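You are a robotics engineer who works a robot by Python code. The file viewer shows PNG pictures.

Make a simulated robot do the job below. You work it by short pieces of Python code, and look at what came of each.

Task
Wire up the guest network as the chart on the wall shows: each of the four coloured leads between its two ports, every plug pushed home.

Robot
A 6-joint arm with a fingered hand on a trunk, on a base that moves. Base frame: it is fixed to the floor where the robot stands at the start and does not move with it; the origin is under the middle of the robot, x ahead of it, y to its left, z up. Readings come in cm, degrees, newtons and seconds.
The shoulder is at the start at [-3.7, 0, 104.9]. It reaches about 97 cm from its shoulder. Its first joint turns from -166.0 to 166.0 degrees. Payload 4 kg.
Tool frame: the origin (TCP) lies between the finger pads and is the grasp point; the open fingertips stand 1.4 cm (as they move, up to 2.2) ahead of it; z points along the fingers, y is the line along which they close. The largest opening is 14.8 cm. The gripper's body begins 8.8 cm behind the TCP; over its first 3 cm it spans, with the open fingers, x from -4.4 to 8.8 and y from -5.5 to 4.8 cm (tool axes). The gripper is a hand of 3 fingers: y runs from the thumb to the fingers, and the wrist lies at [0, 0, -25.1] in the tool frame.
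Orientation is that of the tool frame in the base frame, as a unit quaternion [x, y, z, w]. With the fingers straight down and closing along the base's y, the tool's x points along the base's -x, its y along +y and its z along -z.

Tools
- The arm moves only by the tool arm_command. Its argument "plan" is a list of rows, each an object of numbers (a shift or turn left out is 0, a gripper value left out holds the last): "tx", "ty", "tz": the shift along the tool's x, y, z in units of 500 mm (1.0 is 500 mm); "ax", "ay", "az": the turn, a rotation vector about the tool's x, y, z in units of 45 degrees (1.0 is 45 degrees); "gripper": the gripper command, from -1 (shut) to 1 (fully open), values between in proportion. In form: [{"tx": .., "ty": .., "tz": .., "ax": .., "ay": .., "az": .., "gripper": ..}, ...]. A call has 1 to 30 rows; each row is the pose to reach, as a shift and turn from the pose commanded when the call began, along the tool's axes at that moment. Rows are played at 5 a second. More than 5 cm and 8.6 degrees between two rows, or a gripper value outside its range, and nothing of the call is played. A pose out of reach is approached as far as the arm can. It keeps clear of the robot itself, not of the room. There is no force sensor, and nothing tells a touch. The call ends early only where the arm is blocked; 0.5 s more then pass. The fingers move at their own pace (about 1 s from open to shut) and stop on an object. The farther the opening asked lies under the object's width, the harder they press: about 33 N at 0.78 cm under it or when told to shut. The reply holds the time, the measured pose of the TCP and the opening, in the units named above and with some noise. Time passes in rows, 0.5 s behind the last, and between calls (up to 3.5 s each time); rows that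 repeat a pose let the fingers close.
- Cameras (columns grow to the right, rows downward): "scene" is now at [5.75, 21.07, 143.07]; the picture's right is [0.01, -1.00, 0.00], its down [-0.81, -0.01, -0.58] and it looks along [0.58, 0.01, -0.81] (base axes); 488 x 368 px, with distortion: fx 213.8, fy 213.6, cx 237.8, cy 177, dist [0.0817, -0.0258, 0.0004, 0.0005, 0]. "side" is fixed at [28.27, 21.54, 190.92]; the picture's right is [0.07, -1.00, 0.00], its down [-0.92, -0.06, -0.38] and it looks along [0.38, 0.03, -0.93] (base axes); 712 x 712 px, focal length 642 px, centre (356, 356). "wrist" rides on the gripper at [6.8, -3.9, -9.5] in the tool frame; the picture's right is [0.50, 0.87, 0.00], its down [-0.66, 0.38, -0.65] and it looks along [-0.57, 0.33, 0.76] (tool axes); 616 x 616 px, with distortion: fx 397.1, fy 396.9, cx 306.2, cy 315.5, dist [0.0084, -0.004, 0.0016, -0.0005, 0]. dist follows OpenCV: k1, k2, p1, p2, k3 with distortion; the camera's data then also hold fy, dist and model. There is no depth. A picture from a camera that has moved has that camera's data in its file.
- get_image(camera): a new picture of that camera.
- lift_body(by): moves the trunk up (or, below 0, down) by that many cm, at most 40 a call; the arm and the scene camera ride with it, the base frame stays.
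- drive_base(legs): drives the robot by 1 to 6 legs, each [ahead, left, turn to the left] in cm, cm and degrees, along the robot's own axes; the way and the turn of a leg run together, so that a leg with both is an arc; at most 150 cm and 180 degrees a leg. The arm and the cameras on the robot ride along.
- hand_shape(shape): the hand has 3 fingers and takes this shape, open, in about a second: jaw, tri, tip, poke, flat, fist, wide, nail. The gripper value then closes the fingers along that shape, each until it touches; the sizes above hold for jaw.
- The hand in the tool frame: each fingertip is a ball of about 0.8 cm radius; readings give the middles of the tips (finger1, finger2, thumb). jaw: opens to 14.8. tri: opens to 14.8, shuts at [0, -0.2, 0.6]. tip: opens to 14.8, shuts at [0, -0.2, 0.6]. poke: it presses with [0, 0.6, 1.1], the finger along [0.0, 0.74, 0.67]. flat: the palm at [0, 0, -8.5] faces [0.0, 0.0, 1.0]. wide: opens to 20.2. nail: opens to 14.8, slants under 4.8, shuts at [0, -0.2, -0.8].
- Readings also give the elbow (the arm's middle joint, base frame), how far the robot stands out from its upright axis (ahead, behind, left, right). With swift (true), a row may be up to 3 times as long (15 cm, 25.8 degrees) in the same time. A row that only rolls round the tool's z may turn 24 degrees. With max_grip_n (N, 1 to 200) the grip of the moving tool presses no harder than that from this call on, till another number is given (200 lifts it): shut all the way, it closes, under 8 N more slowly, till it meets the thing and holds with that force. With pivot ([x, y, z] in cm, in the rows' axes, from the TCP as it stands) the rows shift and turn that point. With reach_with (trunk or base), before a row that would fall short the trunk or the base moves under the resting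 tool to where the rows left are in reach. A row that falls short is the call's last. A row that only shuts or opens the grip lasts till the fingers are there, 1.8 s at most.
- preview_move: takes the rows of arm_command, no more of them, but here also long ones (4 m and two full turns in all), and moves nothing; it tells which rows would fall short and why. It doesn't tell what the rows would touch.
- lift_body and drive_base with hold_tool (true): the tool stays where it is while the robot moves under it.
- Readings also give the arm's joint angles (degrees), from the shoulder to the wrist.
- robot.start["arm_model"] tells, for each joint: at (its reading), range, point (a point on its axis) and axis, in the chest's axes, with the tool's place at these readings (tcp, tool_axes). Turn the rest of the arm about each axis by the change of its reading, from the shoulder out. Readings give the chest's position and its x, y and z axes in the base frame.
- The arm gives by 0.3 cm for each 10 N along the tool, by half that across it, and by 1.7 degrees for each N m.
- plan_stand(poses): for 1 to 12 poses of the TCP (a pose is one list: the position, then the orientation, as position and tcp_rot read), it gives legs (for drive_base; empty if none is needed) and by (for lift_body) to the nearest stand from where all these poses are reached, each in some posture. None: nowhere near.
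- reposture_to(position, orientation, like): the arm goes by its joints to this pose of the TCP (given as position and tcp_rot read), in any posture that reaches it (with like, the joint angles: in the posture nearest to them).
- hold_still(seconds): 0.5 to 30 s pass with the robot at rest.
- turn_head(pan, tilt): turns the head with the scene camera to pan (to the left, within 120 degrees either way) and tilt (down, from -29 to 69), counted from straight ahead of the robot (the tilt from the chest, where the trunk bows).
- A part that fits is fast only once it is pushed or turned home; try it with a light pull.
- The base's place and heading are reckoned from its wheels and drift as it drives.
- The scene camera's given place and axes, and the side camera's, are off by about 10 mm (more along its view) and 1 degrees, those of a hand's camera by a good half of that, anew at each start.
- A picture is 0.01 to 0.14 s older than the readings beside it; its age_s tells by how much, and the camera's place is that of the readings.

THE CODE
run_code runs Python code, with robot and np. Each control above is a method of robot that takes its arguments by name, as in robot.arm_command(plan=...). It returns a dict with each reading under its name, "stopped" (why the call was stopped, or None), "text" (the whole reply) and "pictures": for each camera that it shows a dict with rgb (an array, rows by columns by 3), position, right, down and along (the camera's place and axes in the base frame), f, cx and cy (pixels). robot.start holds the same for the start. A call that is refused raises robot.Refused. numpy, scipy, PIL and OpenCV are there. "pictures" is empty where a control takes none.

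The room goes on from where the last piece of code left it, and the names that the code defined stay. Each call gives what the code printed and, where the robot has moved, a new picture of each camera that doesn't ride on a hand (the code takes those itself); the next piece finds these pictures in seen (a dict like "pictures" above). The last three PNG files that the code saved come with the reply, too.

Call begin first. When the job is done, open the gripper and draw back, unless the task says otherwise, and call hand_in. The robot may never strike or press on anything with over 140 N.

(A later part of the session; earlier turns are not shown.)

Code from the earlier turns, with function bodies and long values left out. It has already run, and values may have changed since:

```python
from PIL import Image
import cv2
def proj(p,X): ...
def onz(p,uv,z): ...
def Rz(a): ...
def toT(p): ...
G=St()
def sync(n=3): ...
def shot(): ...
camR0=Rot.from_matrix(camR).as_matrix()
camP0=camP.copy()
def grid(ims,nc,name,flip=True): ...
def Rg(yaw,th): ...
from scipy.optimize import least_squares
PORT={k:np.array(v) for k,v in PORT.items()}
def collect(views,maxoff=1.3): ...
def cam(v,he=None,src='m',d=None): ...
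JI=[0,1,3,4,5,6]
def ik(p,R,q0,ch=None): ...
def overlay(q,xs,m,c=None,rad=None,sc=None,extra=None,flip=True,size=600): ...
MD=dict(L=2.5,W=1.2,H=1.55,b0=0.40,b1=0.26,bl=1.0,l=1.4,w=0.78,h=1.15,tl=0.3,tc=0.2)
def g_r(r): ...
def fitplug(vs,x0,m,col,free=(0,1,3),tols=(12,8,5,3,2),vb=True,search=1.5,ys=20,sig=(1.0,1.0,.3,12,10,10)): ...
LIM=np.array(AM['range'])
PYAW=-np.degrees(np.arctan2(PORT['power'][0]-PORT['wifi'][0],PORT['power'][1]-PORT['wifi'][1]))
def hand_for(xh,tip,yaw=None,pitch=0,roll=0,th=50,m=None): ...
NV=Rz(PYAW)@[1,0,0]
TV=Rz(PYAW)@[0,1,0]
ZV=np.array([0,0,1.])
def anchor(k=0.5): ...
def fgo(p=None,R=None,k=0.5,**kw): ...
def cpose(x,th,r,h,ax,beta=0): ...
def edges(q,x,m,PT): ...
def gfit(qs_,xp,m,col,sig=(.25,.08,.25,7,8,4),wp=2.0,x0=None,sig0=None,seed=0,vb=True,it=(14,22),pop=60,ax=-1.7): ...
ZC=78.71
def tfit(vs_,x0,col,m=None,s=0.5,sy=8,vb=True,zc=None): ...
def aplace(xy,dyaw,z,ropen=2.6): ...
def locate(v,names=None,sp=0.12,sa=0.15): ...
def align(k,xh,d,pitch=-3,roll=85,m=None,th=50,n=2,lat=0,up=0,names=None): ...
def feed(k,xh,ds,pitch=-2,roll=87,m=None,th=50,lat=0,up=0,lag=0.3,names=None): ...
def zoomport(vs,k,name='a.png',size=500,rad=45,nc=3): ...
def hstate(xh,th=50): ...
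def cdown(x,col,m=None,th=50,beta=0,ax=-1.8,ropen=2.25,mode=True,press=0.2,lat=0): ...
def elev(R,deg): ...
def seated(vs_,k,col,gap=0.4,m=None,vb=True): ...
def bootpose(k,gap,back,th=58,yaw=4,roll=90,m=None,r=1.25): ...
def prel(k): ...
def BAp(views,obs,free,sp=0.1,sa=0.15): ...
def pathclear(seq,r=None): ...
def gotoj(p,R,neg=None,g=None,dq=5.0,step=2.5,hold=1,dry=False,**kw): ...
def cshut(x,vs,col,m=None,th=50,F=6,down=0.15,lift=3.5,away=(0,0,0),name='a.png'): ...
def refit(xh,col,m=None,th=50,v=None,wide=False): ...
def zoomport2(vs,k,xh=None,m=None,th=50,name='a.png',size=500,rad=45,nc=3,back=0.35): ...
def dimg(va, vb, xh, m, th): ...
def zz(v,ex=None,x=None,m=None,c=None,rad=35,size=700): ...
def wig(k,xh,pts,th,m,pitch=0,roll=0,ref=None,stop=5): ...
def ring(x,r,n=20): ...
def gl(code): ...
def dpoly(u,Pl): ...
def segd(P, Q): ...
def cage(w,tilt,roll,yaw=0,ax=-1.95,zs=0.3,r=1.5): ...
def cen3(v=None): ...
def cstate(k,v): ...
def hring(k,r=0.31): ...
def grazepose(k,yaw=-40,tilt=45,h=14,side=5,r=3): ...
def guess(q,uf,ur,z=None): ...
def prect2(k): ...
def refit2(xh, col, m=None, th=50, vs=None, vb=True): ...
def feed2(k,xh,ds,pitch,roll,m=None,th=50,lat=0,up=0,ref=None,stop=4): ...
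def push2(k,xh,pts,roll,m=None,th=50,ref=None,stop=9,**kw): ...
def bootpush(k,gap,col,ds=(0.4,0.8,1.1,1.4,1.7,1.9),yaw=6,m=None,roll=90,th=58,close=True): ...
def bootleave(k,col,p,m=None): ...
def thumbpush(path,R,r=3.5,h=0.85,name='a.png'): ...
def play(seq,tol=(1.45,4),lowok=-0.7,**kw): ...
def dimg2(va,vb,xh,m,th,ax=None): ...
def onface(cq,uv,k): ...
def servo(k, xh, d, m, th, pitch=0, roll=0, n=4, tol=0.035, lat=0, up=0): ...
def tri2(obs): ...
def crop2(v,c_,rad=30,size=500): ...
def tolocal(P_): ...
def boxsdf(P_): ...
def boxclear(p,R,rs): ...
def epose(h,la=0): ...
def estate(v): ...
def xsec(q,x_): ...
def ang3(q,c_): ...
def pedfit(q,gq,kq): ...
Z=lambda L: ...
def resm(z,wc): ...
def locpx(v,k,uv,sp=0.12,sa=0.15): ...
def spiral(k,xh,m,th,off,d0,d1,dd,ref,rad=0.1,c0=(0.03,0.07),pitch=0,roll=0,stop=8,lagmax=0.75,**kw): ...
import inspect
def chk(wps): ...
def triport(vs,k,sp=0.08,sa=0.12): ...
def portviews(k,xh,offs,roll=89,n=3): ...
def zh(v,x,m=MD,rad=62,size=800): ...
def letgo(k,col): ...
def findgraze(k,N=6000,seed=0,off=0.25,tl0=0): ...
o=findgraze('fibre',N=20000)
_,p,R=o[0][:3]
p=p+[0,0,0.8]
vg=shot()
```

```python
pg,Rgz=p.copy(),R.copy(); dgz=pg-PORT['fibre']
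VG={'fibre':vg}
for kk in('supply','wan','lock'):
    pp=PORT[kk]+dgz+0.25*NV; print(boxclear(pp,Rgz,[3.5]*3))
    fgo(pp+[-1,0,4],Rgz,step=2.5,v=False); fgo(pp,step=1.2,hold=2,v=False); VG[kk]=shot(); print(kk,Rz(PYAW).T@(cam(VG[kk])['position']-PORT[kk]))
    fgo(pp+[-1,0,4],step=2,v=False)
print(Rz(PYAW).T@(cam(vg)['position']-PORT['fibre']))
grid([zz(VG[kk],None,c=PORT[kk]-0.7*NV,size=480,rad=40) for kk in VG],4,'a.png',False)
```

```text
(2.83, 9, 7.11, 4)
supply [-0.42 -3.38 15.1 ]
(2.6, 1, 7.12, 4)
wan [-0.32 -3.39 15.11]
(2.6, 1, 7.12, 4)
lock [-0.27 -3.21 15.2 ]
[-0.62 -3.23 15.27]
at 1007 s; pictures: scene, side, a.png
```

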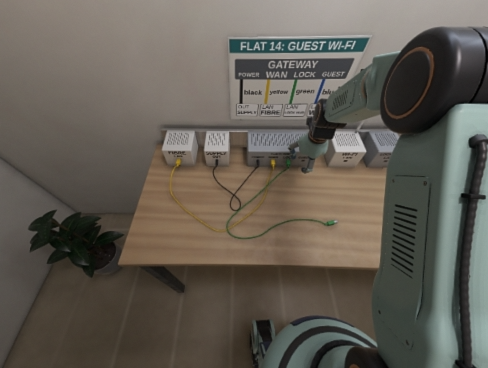

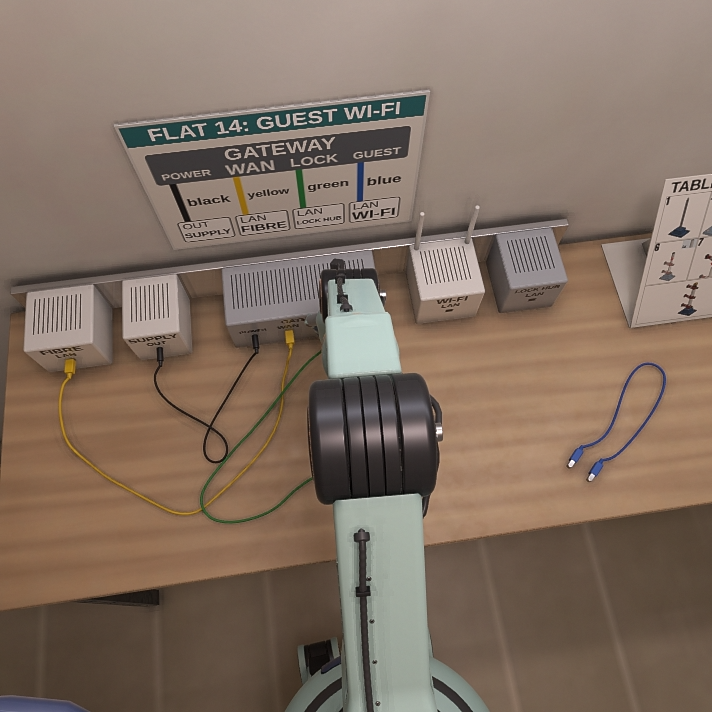

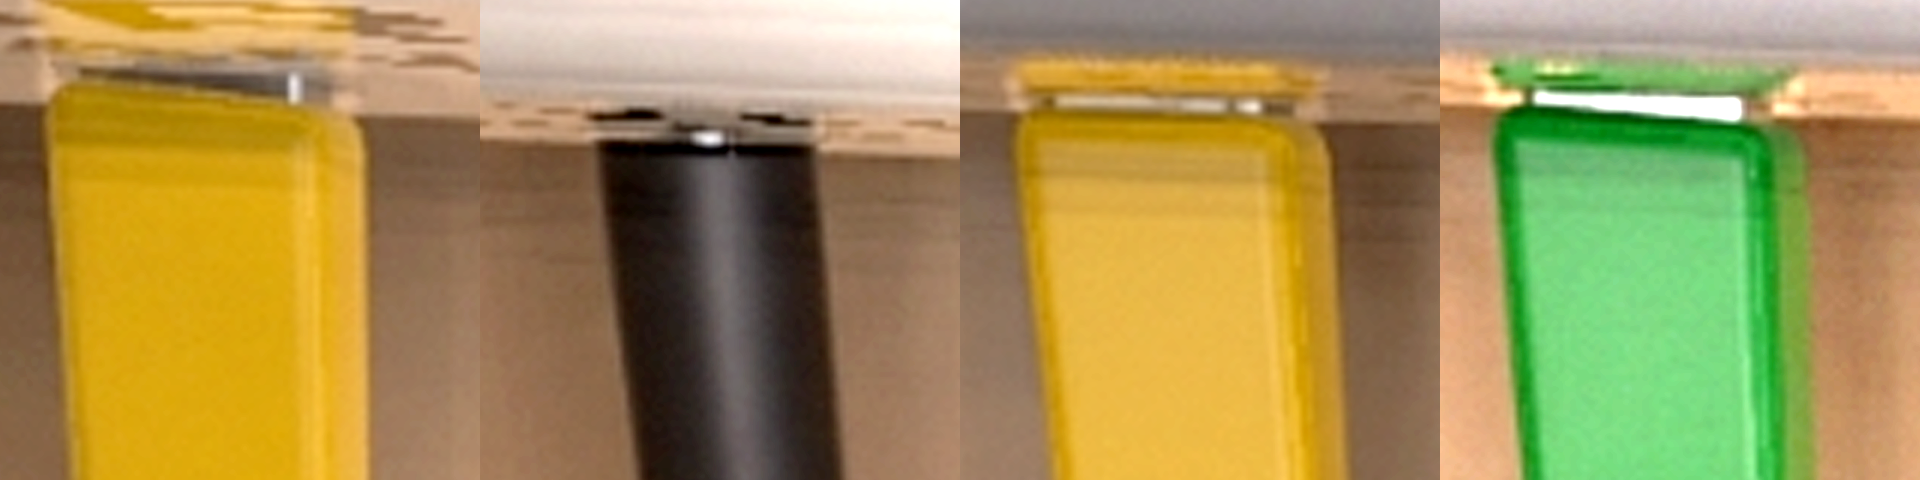

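```python
fgo((62,28,95),Rg(-60,0),step=2.5,v=False)
r=robot.turn_head(pan=-50,tilt=62); a=r['pictures']['scene']['rgb'] if r['pictures'] else robot.get_image(camera='scene')['pictures']['scene']['rgb']
r=robot.turn_head(pan=-95,tilt=62); b=r['pictures']['scene']['rgb'] if r['pictures'] else robot.get_image(camera='scene')['pictures']['scene']['rgb']
r=robot.turn_head(pan=0,tilt=54.5); print(r['text'])
Image.fromarray(np.hstack([a,b])).resize((1952,736),Image.LANCZOS).save('a.png')
```

```text
t: 1014.8
position: [54.6, 40.33, 94.86]
tcp_rot: [0.988, -0.153, 0.001, -0.001]
grip_width: 5.39
shape: jaw
fingertips: [[3.05, 1.84, 0.54], [-3.0, 1.68, 0.59], [0.05, -3.54, 0.63]]
joint angles: [-17.3, 26.6, 0.0, 110.6, -2.6, 37.2, 139.0]
elbow: [34.22, 27.8, 144.96]
trunk travel left (down, up): [-30.0, 1.7]
robot x, y, heading: [15.0, 17.69, 11.9]
stands out: [54.4, 26.0, 33.5, 26.0]
chest position: [10.51, 16.71, 115.66]
chest axes: [[0.9736, 0.2056, -0.099], [-0.2066, 0.9784, 0.0], [0.0969, 0.0205, 0.9951]]
head pan, tilt: [0.0, 54.6]
at 1015 s; pictures: scene, side, a.png
```

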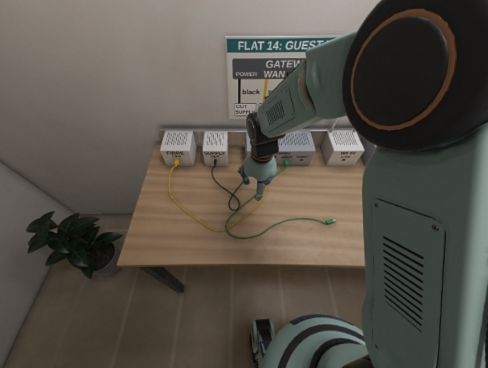

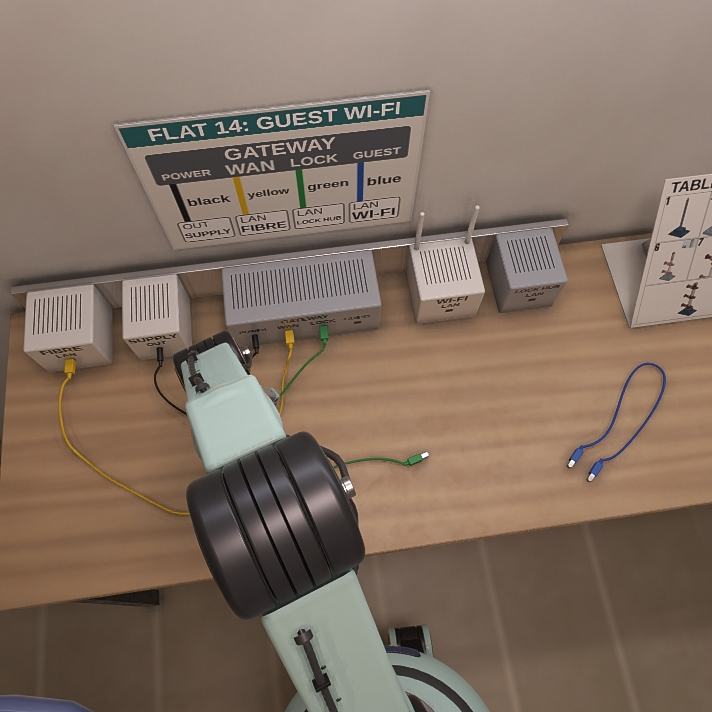

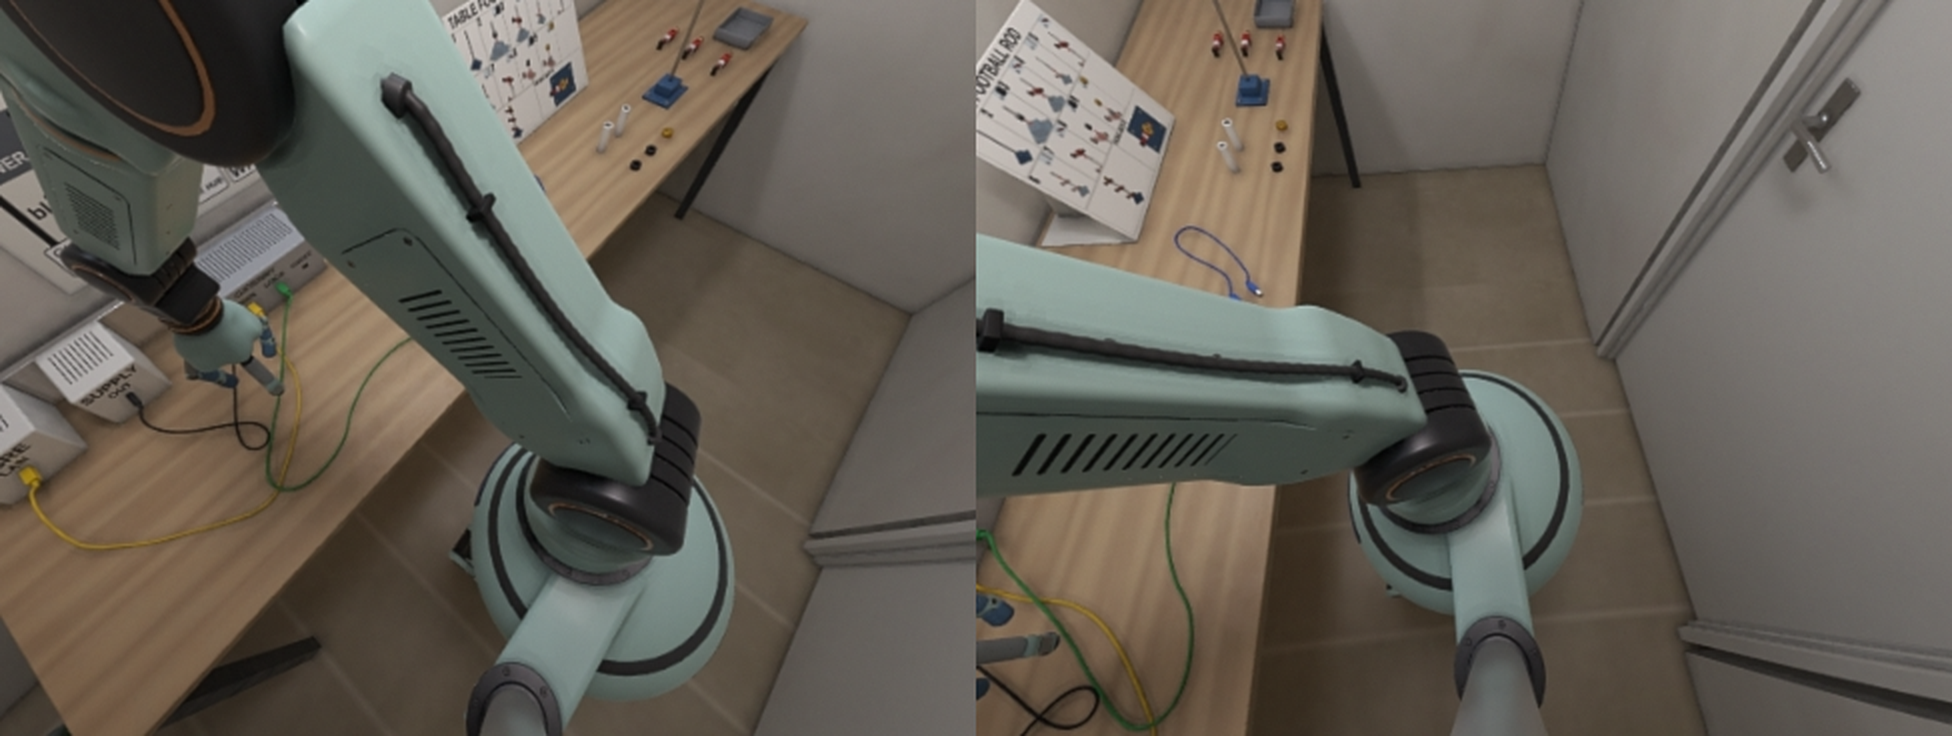

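```python
r=robot.drive_base(legs=[[-0.6,-40,0]]); print(r['stopped'],r['text']); sync(); print(G.p)
```

```text
None t: 1018.7
position: [62.4, 0.75, 94.78]
tcp_rot: [0.988, -0.154, 0.001, -0.003]
grip_width: 5.39
shape: jaw
fingertips: [[3.05, 1.84, 0.54], [-3.0, 1.68, 0.59], [0.05, -3.54, 0.63]]
joint angles: [-17.3, 26.5, 0.0, 110.6, -2.6, 37.2, 139.0]
elbow: [41.69, -11.67, 145.01]
trunk travel left (down, up): [-30.0, 1.7]
robot x, y, heading: [22.21, -21.61, 11.9]
stands out: [54.4, 26.0, 33.4, 26.0]
chest position: [18.28, -22.68, 115.62]
chest axes: [[0.9739, 0.2044, -0.0991], [-0.2054, 0.9787, 0.0006], [0.0971, 0.0198, 0.9951]]
head pan, tilt: [0.0, 54.6]
[ 61.16 -12.4   94.86]
at 1020 s; pictures: scene, side
```

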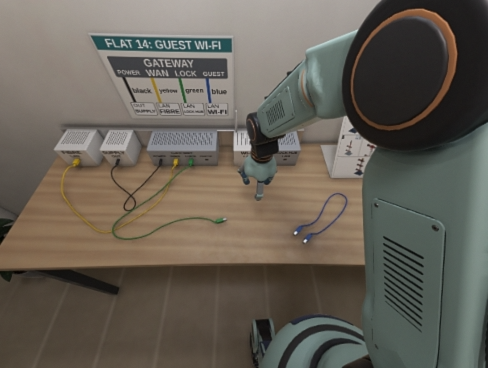

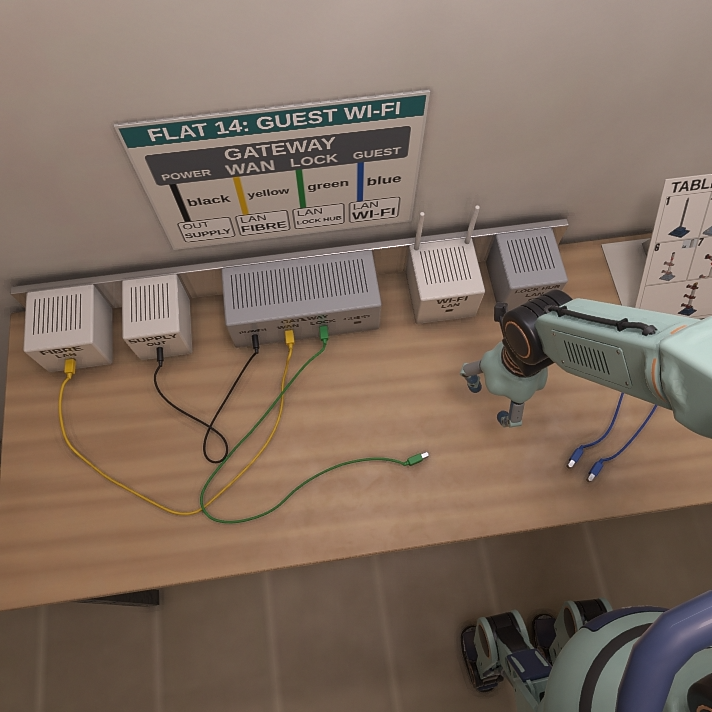

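```python
fgo((64,-12,93),Rg(30,0),step=2.5,v=False); fgo((66,-12,90),Rg(120,0),g=g_r(6.5),step=2.5,v=False)
vsS=[]
for p_,yw in(((68,0,86),120),((70,-8,86),120),((68,-18,86),120),((70,-24,86),130),((66,-30,88),130),((64,-20,92),120)):
    fgo(p_,Rg(yw,0),step=2.5,hold=2,v=False); vsS.append(shot())
ims=[]
for v in vsS:
    im=v['rgb'].copy()
    for kk in('guest','wifi','hub'):
        uv=proj(cam(v),PORT[kk])[0]
        if np.all(abs(uv)<2000): cv2.circle(im,tuple(int(a) for a in uv),12,(0,255,255),1)
    ims.append(im)
grid(ims,3,'a.png')
```

```text
at 1035 s; pictures: scene, side, a.png
```

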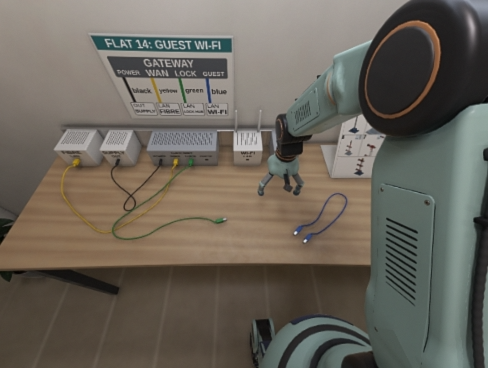

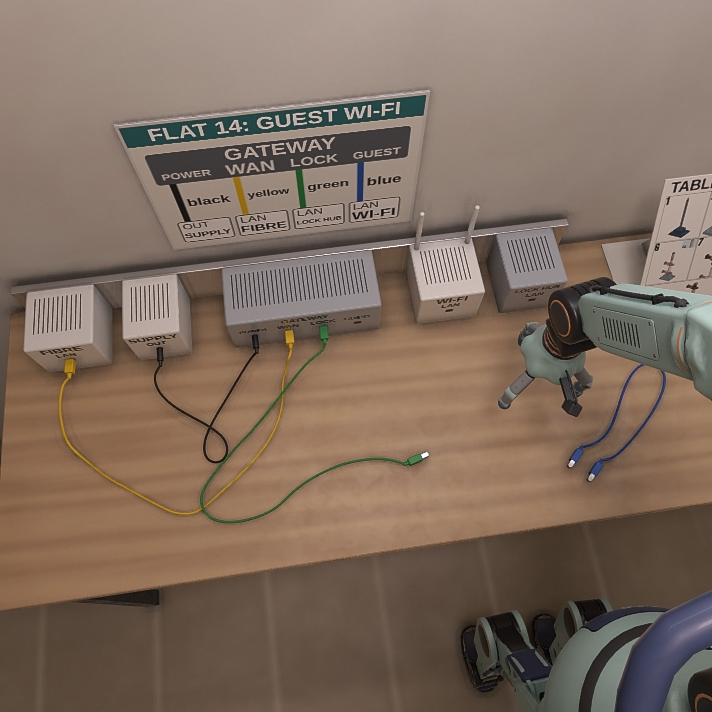

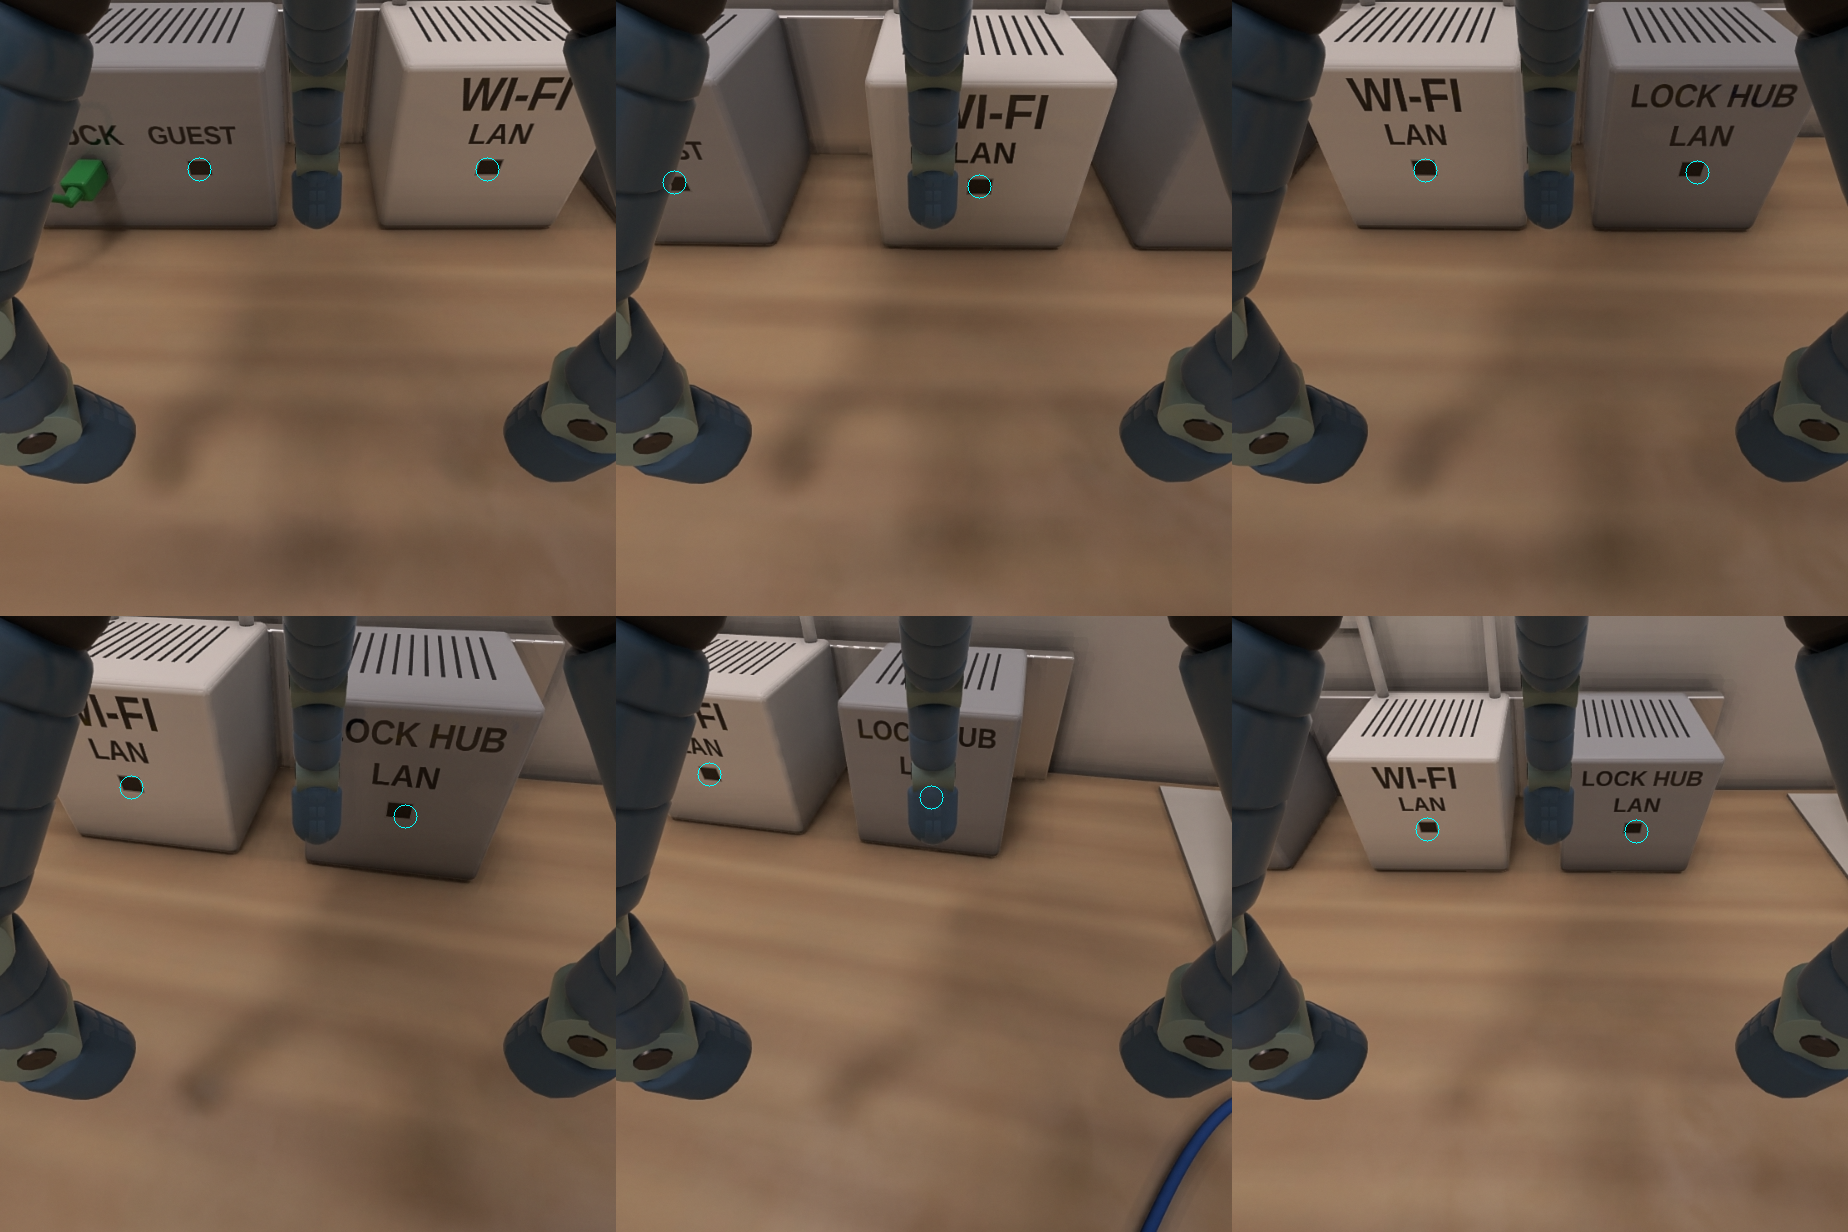

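```python
obsS=[o_ for o_ in collect(vsS) if o_[1] in('guest','wifi','hub')]; print([(i,k_) for i,k_,_ in obsS])
OLDP={k_:v.copy() for k_,v in PORT.items()}
def rowfit(views,obs,sp=0.08,sa=0.12):
    vi=sorted({i for i,_,_ in obs})
    def P_(x):
        tv=Rz(PYAW+x[3])@[0,1,0]; w=OLDP['wifi']+x[:3]
        return {'wifi':w,'guest':w+tv*np.linalg.norm(OLDP['guest']-OLDP['wifi']),'hub':w-tv*x[4]}
    def res(x):
        P=P_(x); D=x[5:].reshape(-1,6); cs={i:cam(views[i],d=D[j]) for j,i in enumerate(vi)}
        return np.concatenate([(proj(cs[i],P[k_])[0]-uv)/0.3 for i,k_,uv in obs]+[(D[:,:3]/sp).ravel(),(D[:,3:]/sa).ravel()])
    o=least_squares(res,np.r_[0,0,0,0,16,np.zeros(6*len(vi))],loss='soft_l1',f_scale=2); C=np.linalg.inv(o.jac.T@o.jac)
    print(o.x[:5],'sd',np.sqrt(np.diag(C))[:5],'cost',o.cost); return P_(o.x),o.x[:5]
Pn,xr=rowfit(vsS,obsS); print(Pn)
```

```text
[(0, 'wifi'), (0, 'guest'), (1, 'wifi'), (2, 'hub'), (2, 'wifi'), (3, 'hub'), (3, 'wifi'), (4, 'wifi'), (5, 'hub'), (5, 'wifi')]
[ 0.04 -0.06  0.08  0.41 15.94] sd [0.07 0.04 0.05 0.14 0.05] cost 3.1694420086622452
{'wifi': array([ 82.27, -10.68,  82.89]), 'guest': array([82.49,  6.61, 82.89]), 'hub': array([ 82.07, -26.62,  82.89])}
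at 1035 s; pictures: none, as the robot has not moved
```

```python
dR=Rz(0.35)
for k_ in PORT: PORT[k_]=Pn['wifi']+dR@(OLDP[k_]-OLDP['wifi'])-[0,0,0.05]
for k_ in Pn: PORT[k_]=Pn[k_]-[0,0,0.05]
PYAW=PYAW+0.35; NV=Rz(PYAW)[:,0]; TV=Rz(PYAW)[:,1]; RP=Rz(PYAW); O_=PORT['wan'].copy()
print(PORT)
qs=toT(seen['scene']); qd=toT(seen['side'])
print('sign corner scene',onz(qs,(331,177),78),'side',onz(qd,(633,327),78),'top',onz(qd,(603,245),78), onz(cam(vsS[4]),(616-(1160-616),616-(787-616)),78))
for nm,u1,u2 in(('b1',(573,461),(580,450)),('b2',(593,475),(600,463)),('g2',(421,457),(409,462))): print(nm,guess(qd,u1,u2))
print('hub by side',onface(qd,(531,300),'hub'))
fgo((60,-24,90),Rg(140,0),g=g_r(5),step=2.5,v=False); fgo((55,-27,86),Rg(200,0),step=2.5,hold=2); v=shot(); Image.fromarray(v['rgb']).save('a.png')
```

```text
{'hub': array([ 82.07, -26.62,  82.84]), 'wifi': array([ 82.27, -10.68,  82.84]), 'guest': array([82.49,  6.61, 82.84]), 'lock': array([82.59, 12.98, 82.83]), 'wan': array([82.67, 19.35, 82.83]), 'power': array([82.77, 25.73, 82.83]), 'supply': array([83.02, 43.21, 82.82]), 'fibre': array([82.94, 59.28, 82.8 ])}
sign corner scene [ 76.12 -45.26  78.  ] side [ 76.42 -45.59  78.  ] top [ 95.18 -45.16  78.  ] [ 94.68 -45.79  78.  ]
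b1 [ 52.36 -26.62  78.71 134.66   0.     0.  ]
b2 [ 49.44 -29.42  78.71 135.98   0.     0.  ]
g2 [ 56.91  -0.14  78.71 -75.62   0.     0.  ]
hub by side [ 82.09 -25.13  84.17]
at [ 55.15 -27.1   86.03] err [ 0.15 -0.1   0.03] ang 0.13 w 8.42 q [1.1, 31.0, 0.0, 126.5, 0.7, 16.7, -142.2]
at 1038 s; pictures: scene, side, a.png
```

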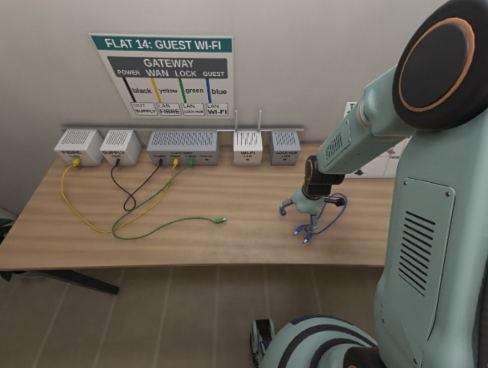

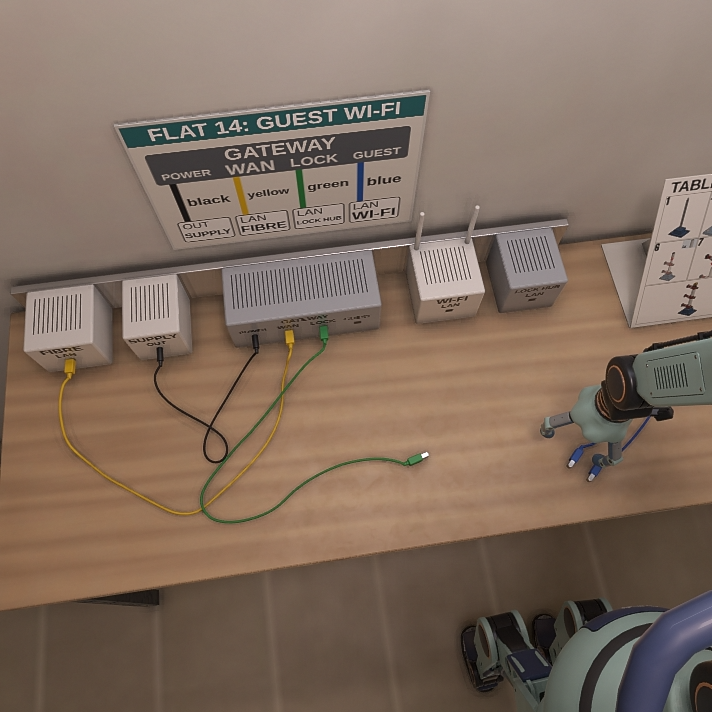

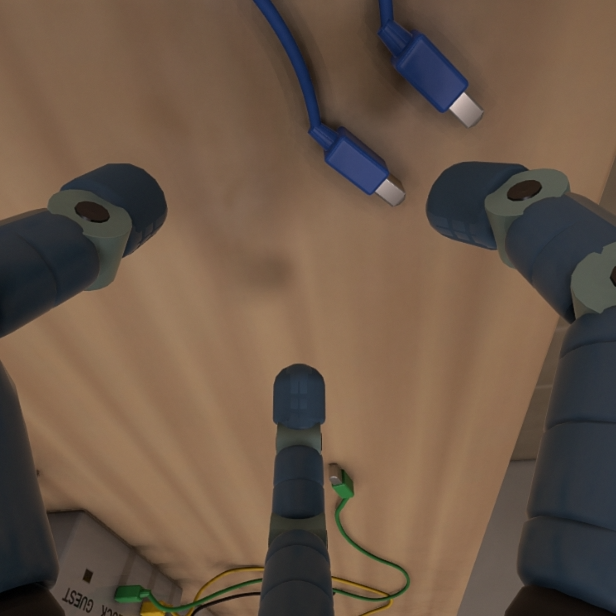

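```python
_boxsdf0=boxsdf if '_boxsdf0' not in globals() else _boxsdf0
def boxsdf(P_):
    P_=np.atleast_2d(P_); d_=np.c_[75.8-P_[:,0],P_[:,1]+45.0,P_[:,2]-125]
    return np.minimum(_boxsdf0(P_),np.linalg.norm(np.maximum(d_,0),axis=1)+np.minimum(d_.max(1),0))
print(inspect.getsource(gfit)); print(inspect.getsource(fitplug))
b1=guess(cam(v),(380,182),(333,148)); b2=guess(cam(v),(455,97),(408,52)); print(b1,b2)
b1=tfit([v],b1,'b',s=0.5); b2=tfit([v],b2,'b',s=0.5)
grid([overlay(cam(v),b1,MD,size=600,flip=False),overlay(cam(v),b2,MD,size=600,flip=False)],2,'a.png',False)
```

```text
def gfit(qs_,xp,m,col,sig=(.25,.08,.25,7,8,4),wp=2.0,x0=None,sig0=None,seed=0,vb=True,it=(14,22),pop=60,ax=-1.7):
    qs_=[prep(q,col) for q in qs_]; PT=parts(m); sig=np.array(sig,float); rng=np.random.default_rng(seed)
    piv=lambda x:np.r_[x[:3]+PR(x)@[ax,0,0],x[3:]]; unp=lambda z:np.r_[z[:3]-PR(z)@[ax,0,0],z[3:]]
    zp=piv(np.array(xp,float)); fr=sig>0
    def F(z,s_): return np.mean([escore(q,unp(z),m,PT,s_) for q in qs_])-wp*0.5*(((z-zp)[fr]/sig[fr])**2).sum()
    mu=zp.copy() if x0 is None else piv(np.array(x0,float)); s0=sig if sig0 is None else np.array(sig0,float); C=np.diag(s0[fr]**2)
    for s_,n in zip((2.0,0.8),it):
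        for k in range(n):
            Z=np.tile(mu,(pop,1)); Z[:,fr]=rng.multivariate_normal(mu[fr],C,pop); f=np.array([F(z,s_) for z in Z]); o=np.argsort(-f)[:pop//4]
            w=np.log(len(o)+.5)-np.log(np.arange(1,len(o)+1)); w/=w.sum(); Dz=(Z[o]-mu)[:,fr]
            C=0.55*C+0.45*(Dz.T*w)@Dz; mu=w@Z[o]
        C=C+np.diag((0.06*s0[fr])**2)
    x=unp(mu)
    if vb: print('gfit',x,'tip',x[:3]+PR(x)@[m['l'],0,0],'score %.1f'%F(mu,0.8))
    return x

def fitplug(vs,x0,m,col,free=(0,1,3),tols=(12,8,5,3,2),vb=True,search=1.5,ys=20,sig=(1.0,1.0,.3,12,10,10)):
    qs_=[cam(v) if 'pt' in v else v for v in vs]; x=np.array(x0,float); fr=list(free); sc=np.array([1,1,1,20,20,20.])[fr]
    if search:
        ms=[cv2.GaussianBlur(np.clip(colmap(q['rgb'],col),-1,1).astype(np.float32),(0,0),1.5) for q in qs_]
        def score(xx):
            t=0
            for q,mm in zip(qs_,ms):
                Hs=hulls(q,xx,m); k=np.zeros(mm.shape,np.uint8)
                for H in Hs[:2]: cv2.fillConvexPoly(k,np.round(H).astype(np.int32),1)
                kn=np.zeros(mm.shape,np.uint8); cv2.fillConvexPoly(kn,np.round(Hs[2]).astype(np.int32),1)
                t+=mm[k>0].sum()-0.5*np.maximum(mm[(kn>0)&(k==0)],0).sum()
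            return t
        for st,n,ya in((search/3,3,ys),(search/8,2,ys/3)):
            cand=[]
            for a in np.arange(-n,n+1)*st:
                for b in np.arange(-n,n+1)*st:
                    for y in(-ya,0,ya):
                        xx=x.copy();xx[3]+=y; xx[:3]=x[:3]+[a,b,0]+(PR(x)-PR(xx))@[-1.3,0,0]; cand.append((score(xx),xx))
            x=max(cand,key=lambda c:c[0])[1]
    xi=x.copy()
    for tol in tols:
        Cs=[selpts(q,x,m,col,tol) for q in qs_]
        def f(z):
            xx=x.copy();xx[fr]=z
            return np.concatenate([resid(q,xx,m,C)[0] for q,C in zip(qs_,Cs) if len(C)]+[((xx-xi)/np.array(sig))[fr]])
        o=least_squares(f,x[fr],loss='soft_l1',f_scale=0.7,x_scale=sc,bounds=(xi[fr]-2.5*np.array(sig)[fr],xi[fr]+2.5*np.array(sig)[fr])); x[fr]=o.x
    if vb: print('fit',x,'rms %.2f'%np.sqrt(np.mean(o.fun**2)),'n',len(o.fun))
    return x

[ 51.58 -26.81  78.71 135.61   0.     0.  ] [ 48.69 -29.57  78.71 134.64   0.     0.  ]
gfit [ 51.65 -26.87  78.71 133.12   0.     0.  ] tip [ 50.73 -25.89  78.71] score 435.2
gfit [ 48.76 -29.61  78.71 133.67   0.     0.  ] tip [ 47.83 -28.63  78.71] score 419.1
at 1038 s; pictures: a.png
```

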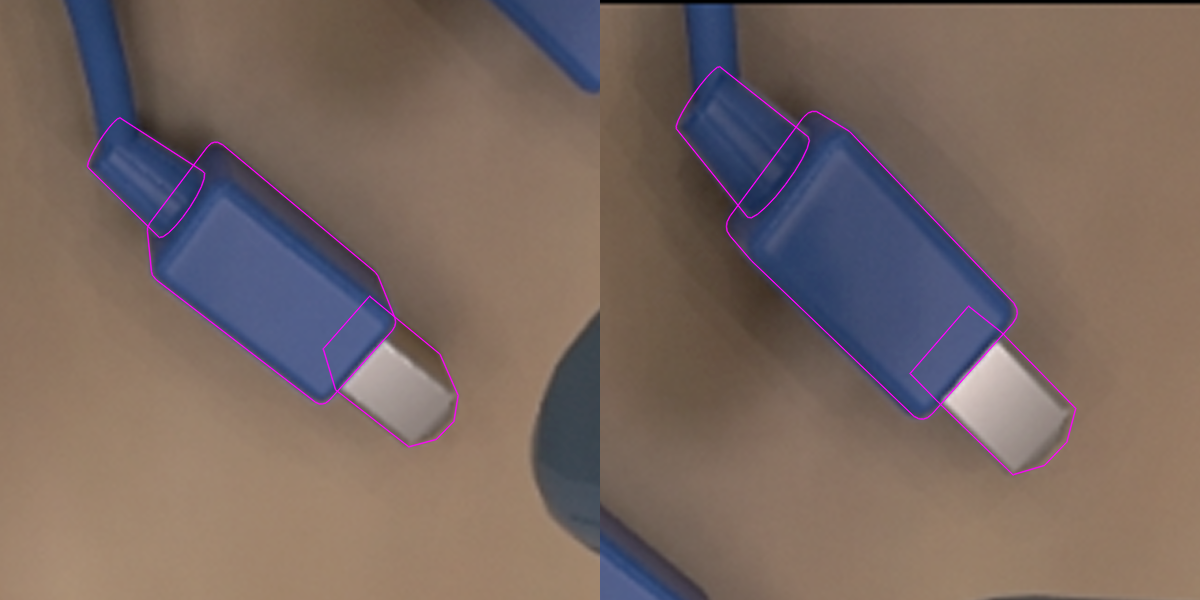

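```python
g2=np.r_[56.4,-0.4,ZC,-76,0,0]
print(onz(cam(v),(337,478),78.9),onz(cam(v),(345,495),78.9))
fgo((62,-15,94),Rg(100,0),g=g_r(2.6),step=2.5,v=False)
fgo((64,-2,94),Rg(-10,0),step=2.5,v=False)
p,R=cpose(g2,50,2.25,0.95,-1.9,3)
gotoj(p+[0,0,9]-2*Rz(g2[3])[:,0],R,neg=True,dry=True)
gotoj(p+[0,0,9]-2*Rz(g2[3])[:,0],R,neg=True); anchor(0.7)
fgo(p+[0,0,3.5]-2.5*Rz(g2[3])[:,0]+1.0*Rz(g2[3])[:,1],R,step=1.5,hold=2); v=shot()
grid([v['rgb'],overlay(cam(v),g2,MD,size=616,flip=False)],2,'a.png',False)
```

```text
[56.62 -0.97 78.9 ] [56.3   2.41 78.9 ]
q0 [-27.36  35.1    0.    96.18  -3.81  43.81  99.62] q1 [-53.01  58.52   0.    78.23 141.1  -82.4   33.69] low 8.9 front -21.9 tilt [ 4.  8. 11. 14. 17. 19. 21. 22. 24. 25. 26. 27. 29. 30. 31. 33. 35. 37. 39. 41. 43. 45. 46. 48. 49. 50. 50. 50. 50.] dir [ 79.  75.  70.  66.  61.  56.  51.  46.  41.  35.  29.  23.  17.  11.   6.  -0.  -6. -12. -17. -23. -28. -33. -39. -45. -51. -57. -64. -71. -79.]
at [55.37  3.06 89.32] err [-0.15 -0.04 -0.  ] ang 0.18 w 3.62 q [-52.9, 58.5, 0.0, 78.3, 141.1, -82.3, 33.6]
at [56.47  3.69 83.76] err [ 0.1  -0.13 -0.06] ang 0.17 w 3.62 q [-52.2, 66.7, 0.0, 71.1, 140.5, -81.3, 33.9]
at 1053 s; pictures: scene, side, a.png
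```

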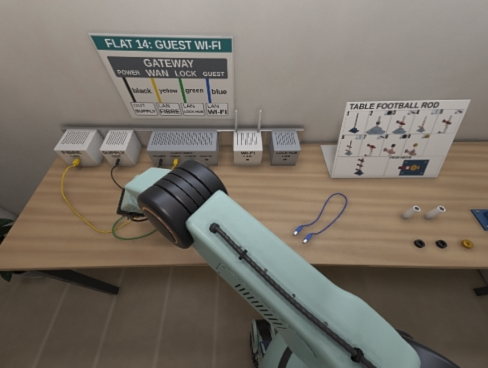

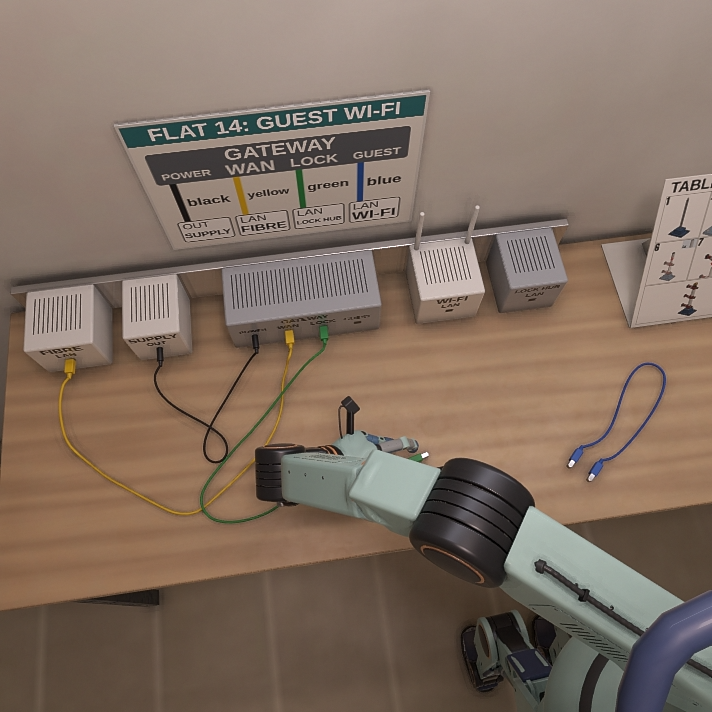

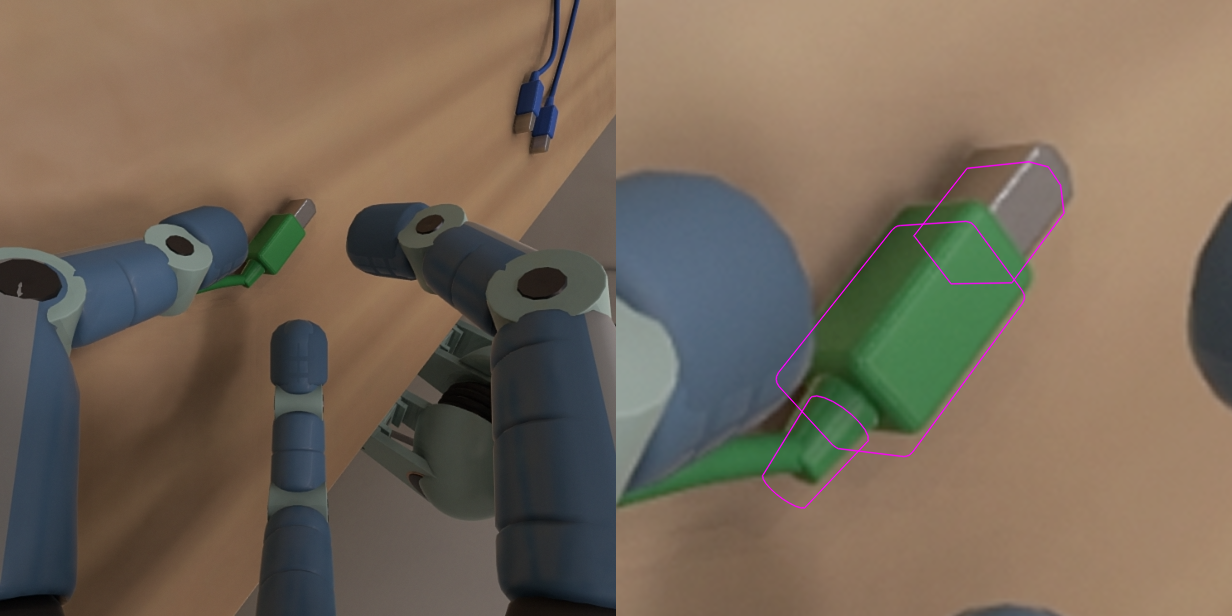

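```python
xx=tfit([v],g2,'g',s=0.5)
x,vs=cdown(xx,'g',beta=3)
x=tfit([vs[-1]],x,'g',s=0.3)
xh=cshut(x,vs[-1:],'g',lift=2.5)
```

```text
gfit [ 56.52  -0.65  78.71 -76.1    0.     0.  ] tip [56.84 -1.96 78.71] score 369.0
gfit [ 56.51  -0.65  78.71 -76.16   0.     0.  ] tip [56.84 -1.96 78.71] score 417.6
down [-0.19  0.01  0.15] [ 0.07 -0.33  2.82 -2.19 -2.09  0.22 -2.02  1.64  0.3 ]
gfit [ 56.44  -0.76  78.71 -76.24   0.     0.  ] tip [56.76 -2.07 78.71] score 440.0
shut 1.13 [-0.03  0.17 -0.1 ] [-1.04 -0.03  1.44 -1.98 -1.41  0.27 -1.84  1.11  0.17]
gfit [ 1.86 -0.14 -0.96 -0.39 -3.62  0.1 ] tip [ 3.2  -0.15 -1.04] score 208.7
1.22 [-1.07  0.15  1.41 -1.87 -1.14 -0.17 -1.77  1.24 -0.01]
at 1060 s; pictures: scene, side, a.png
```

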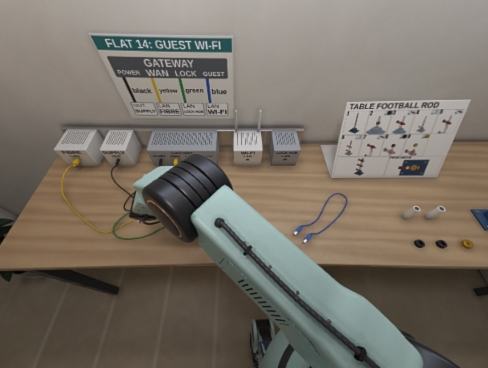

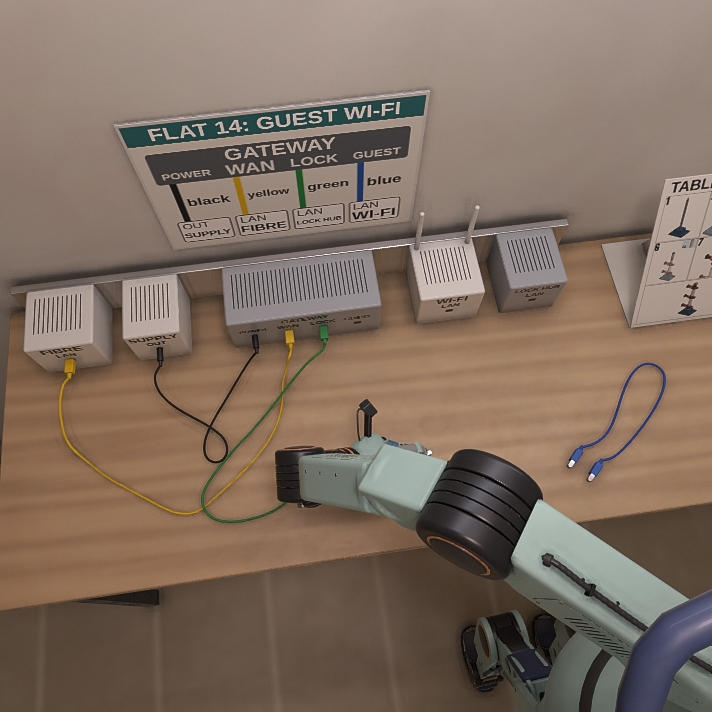

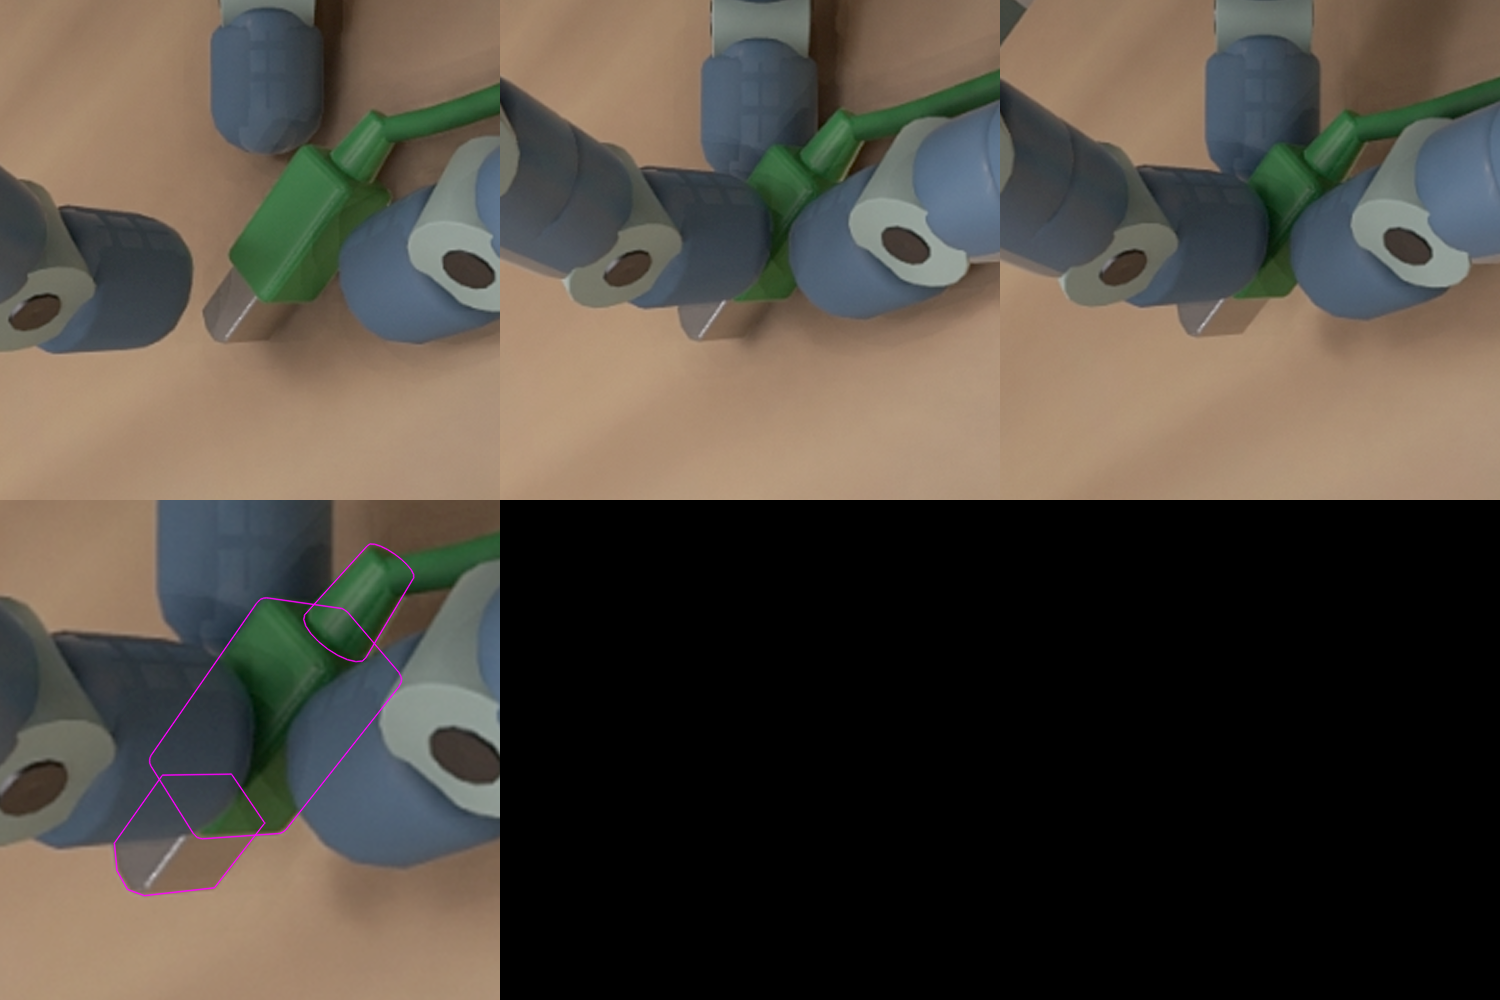

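```python
k='hub'; v_ref=shot()
wps=[((64,-16,83),Rg(-50,50)),((70,-27,84.5),Rg(-20,50)),hand_for(xh,PORT[k]-8*NV+[0,0,3.5],yaw=-8,pitch=-2.5,roll=45),hand_for(xh,PORT[k]-7*NV+[0,0,3.5],pitch=-2.5,roll=89)]
if chk(wps):
    for a,b in wps[:2]: fgo(a,b,step=1.0,astep=4,v=False)
    v=shot(); print(dimg(v_ref,v,xh,MD,50),G.last['grip_width']); Image.fromarray(v['rgb']).save('a.png')
```

```text
True 6.3 [-34.  52.   0. 113.  92. -53.  47.] elbow 113 box 14.8 low 2.4
True 9.1 [ -9.  47.   0. 127.  30. -50.  58.] elbow 127 box 9.8 low 3.2
True 7.3 [ 13.  50.   0. 128. -33. -67. 111.] elbow 130 box 9.1 low 4.7
True 4.7 [ 22.  68.   0. 110. -58. -91. 149.] elbow 128 box 8.0 low 3.3
(array([ 0, -1]), 0.82) 1.21
at 1067 s; pictures: scene, side, a.png
```

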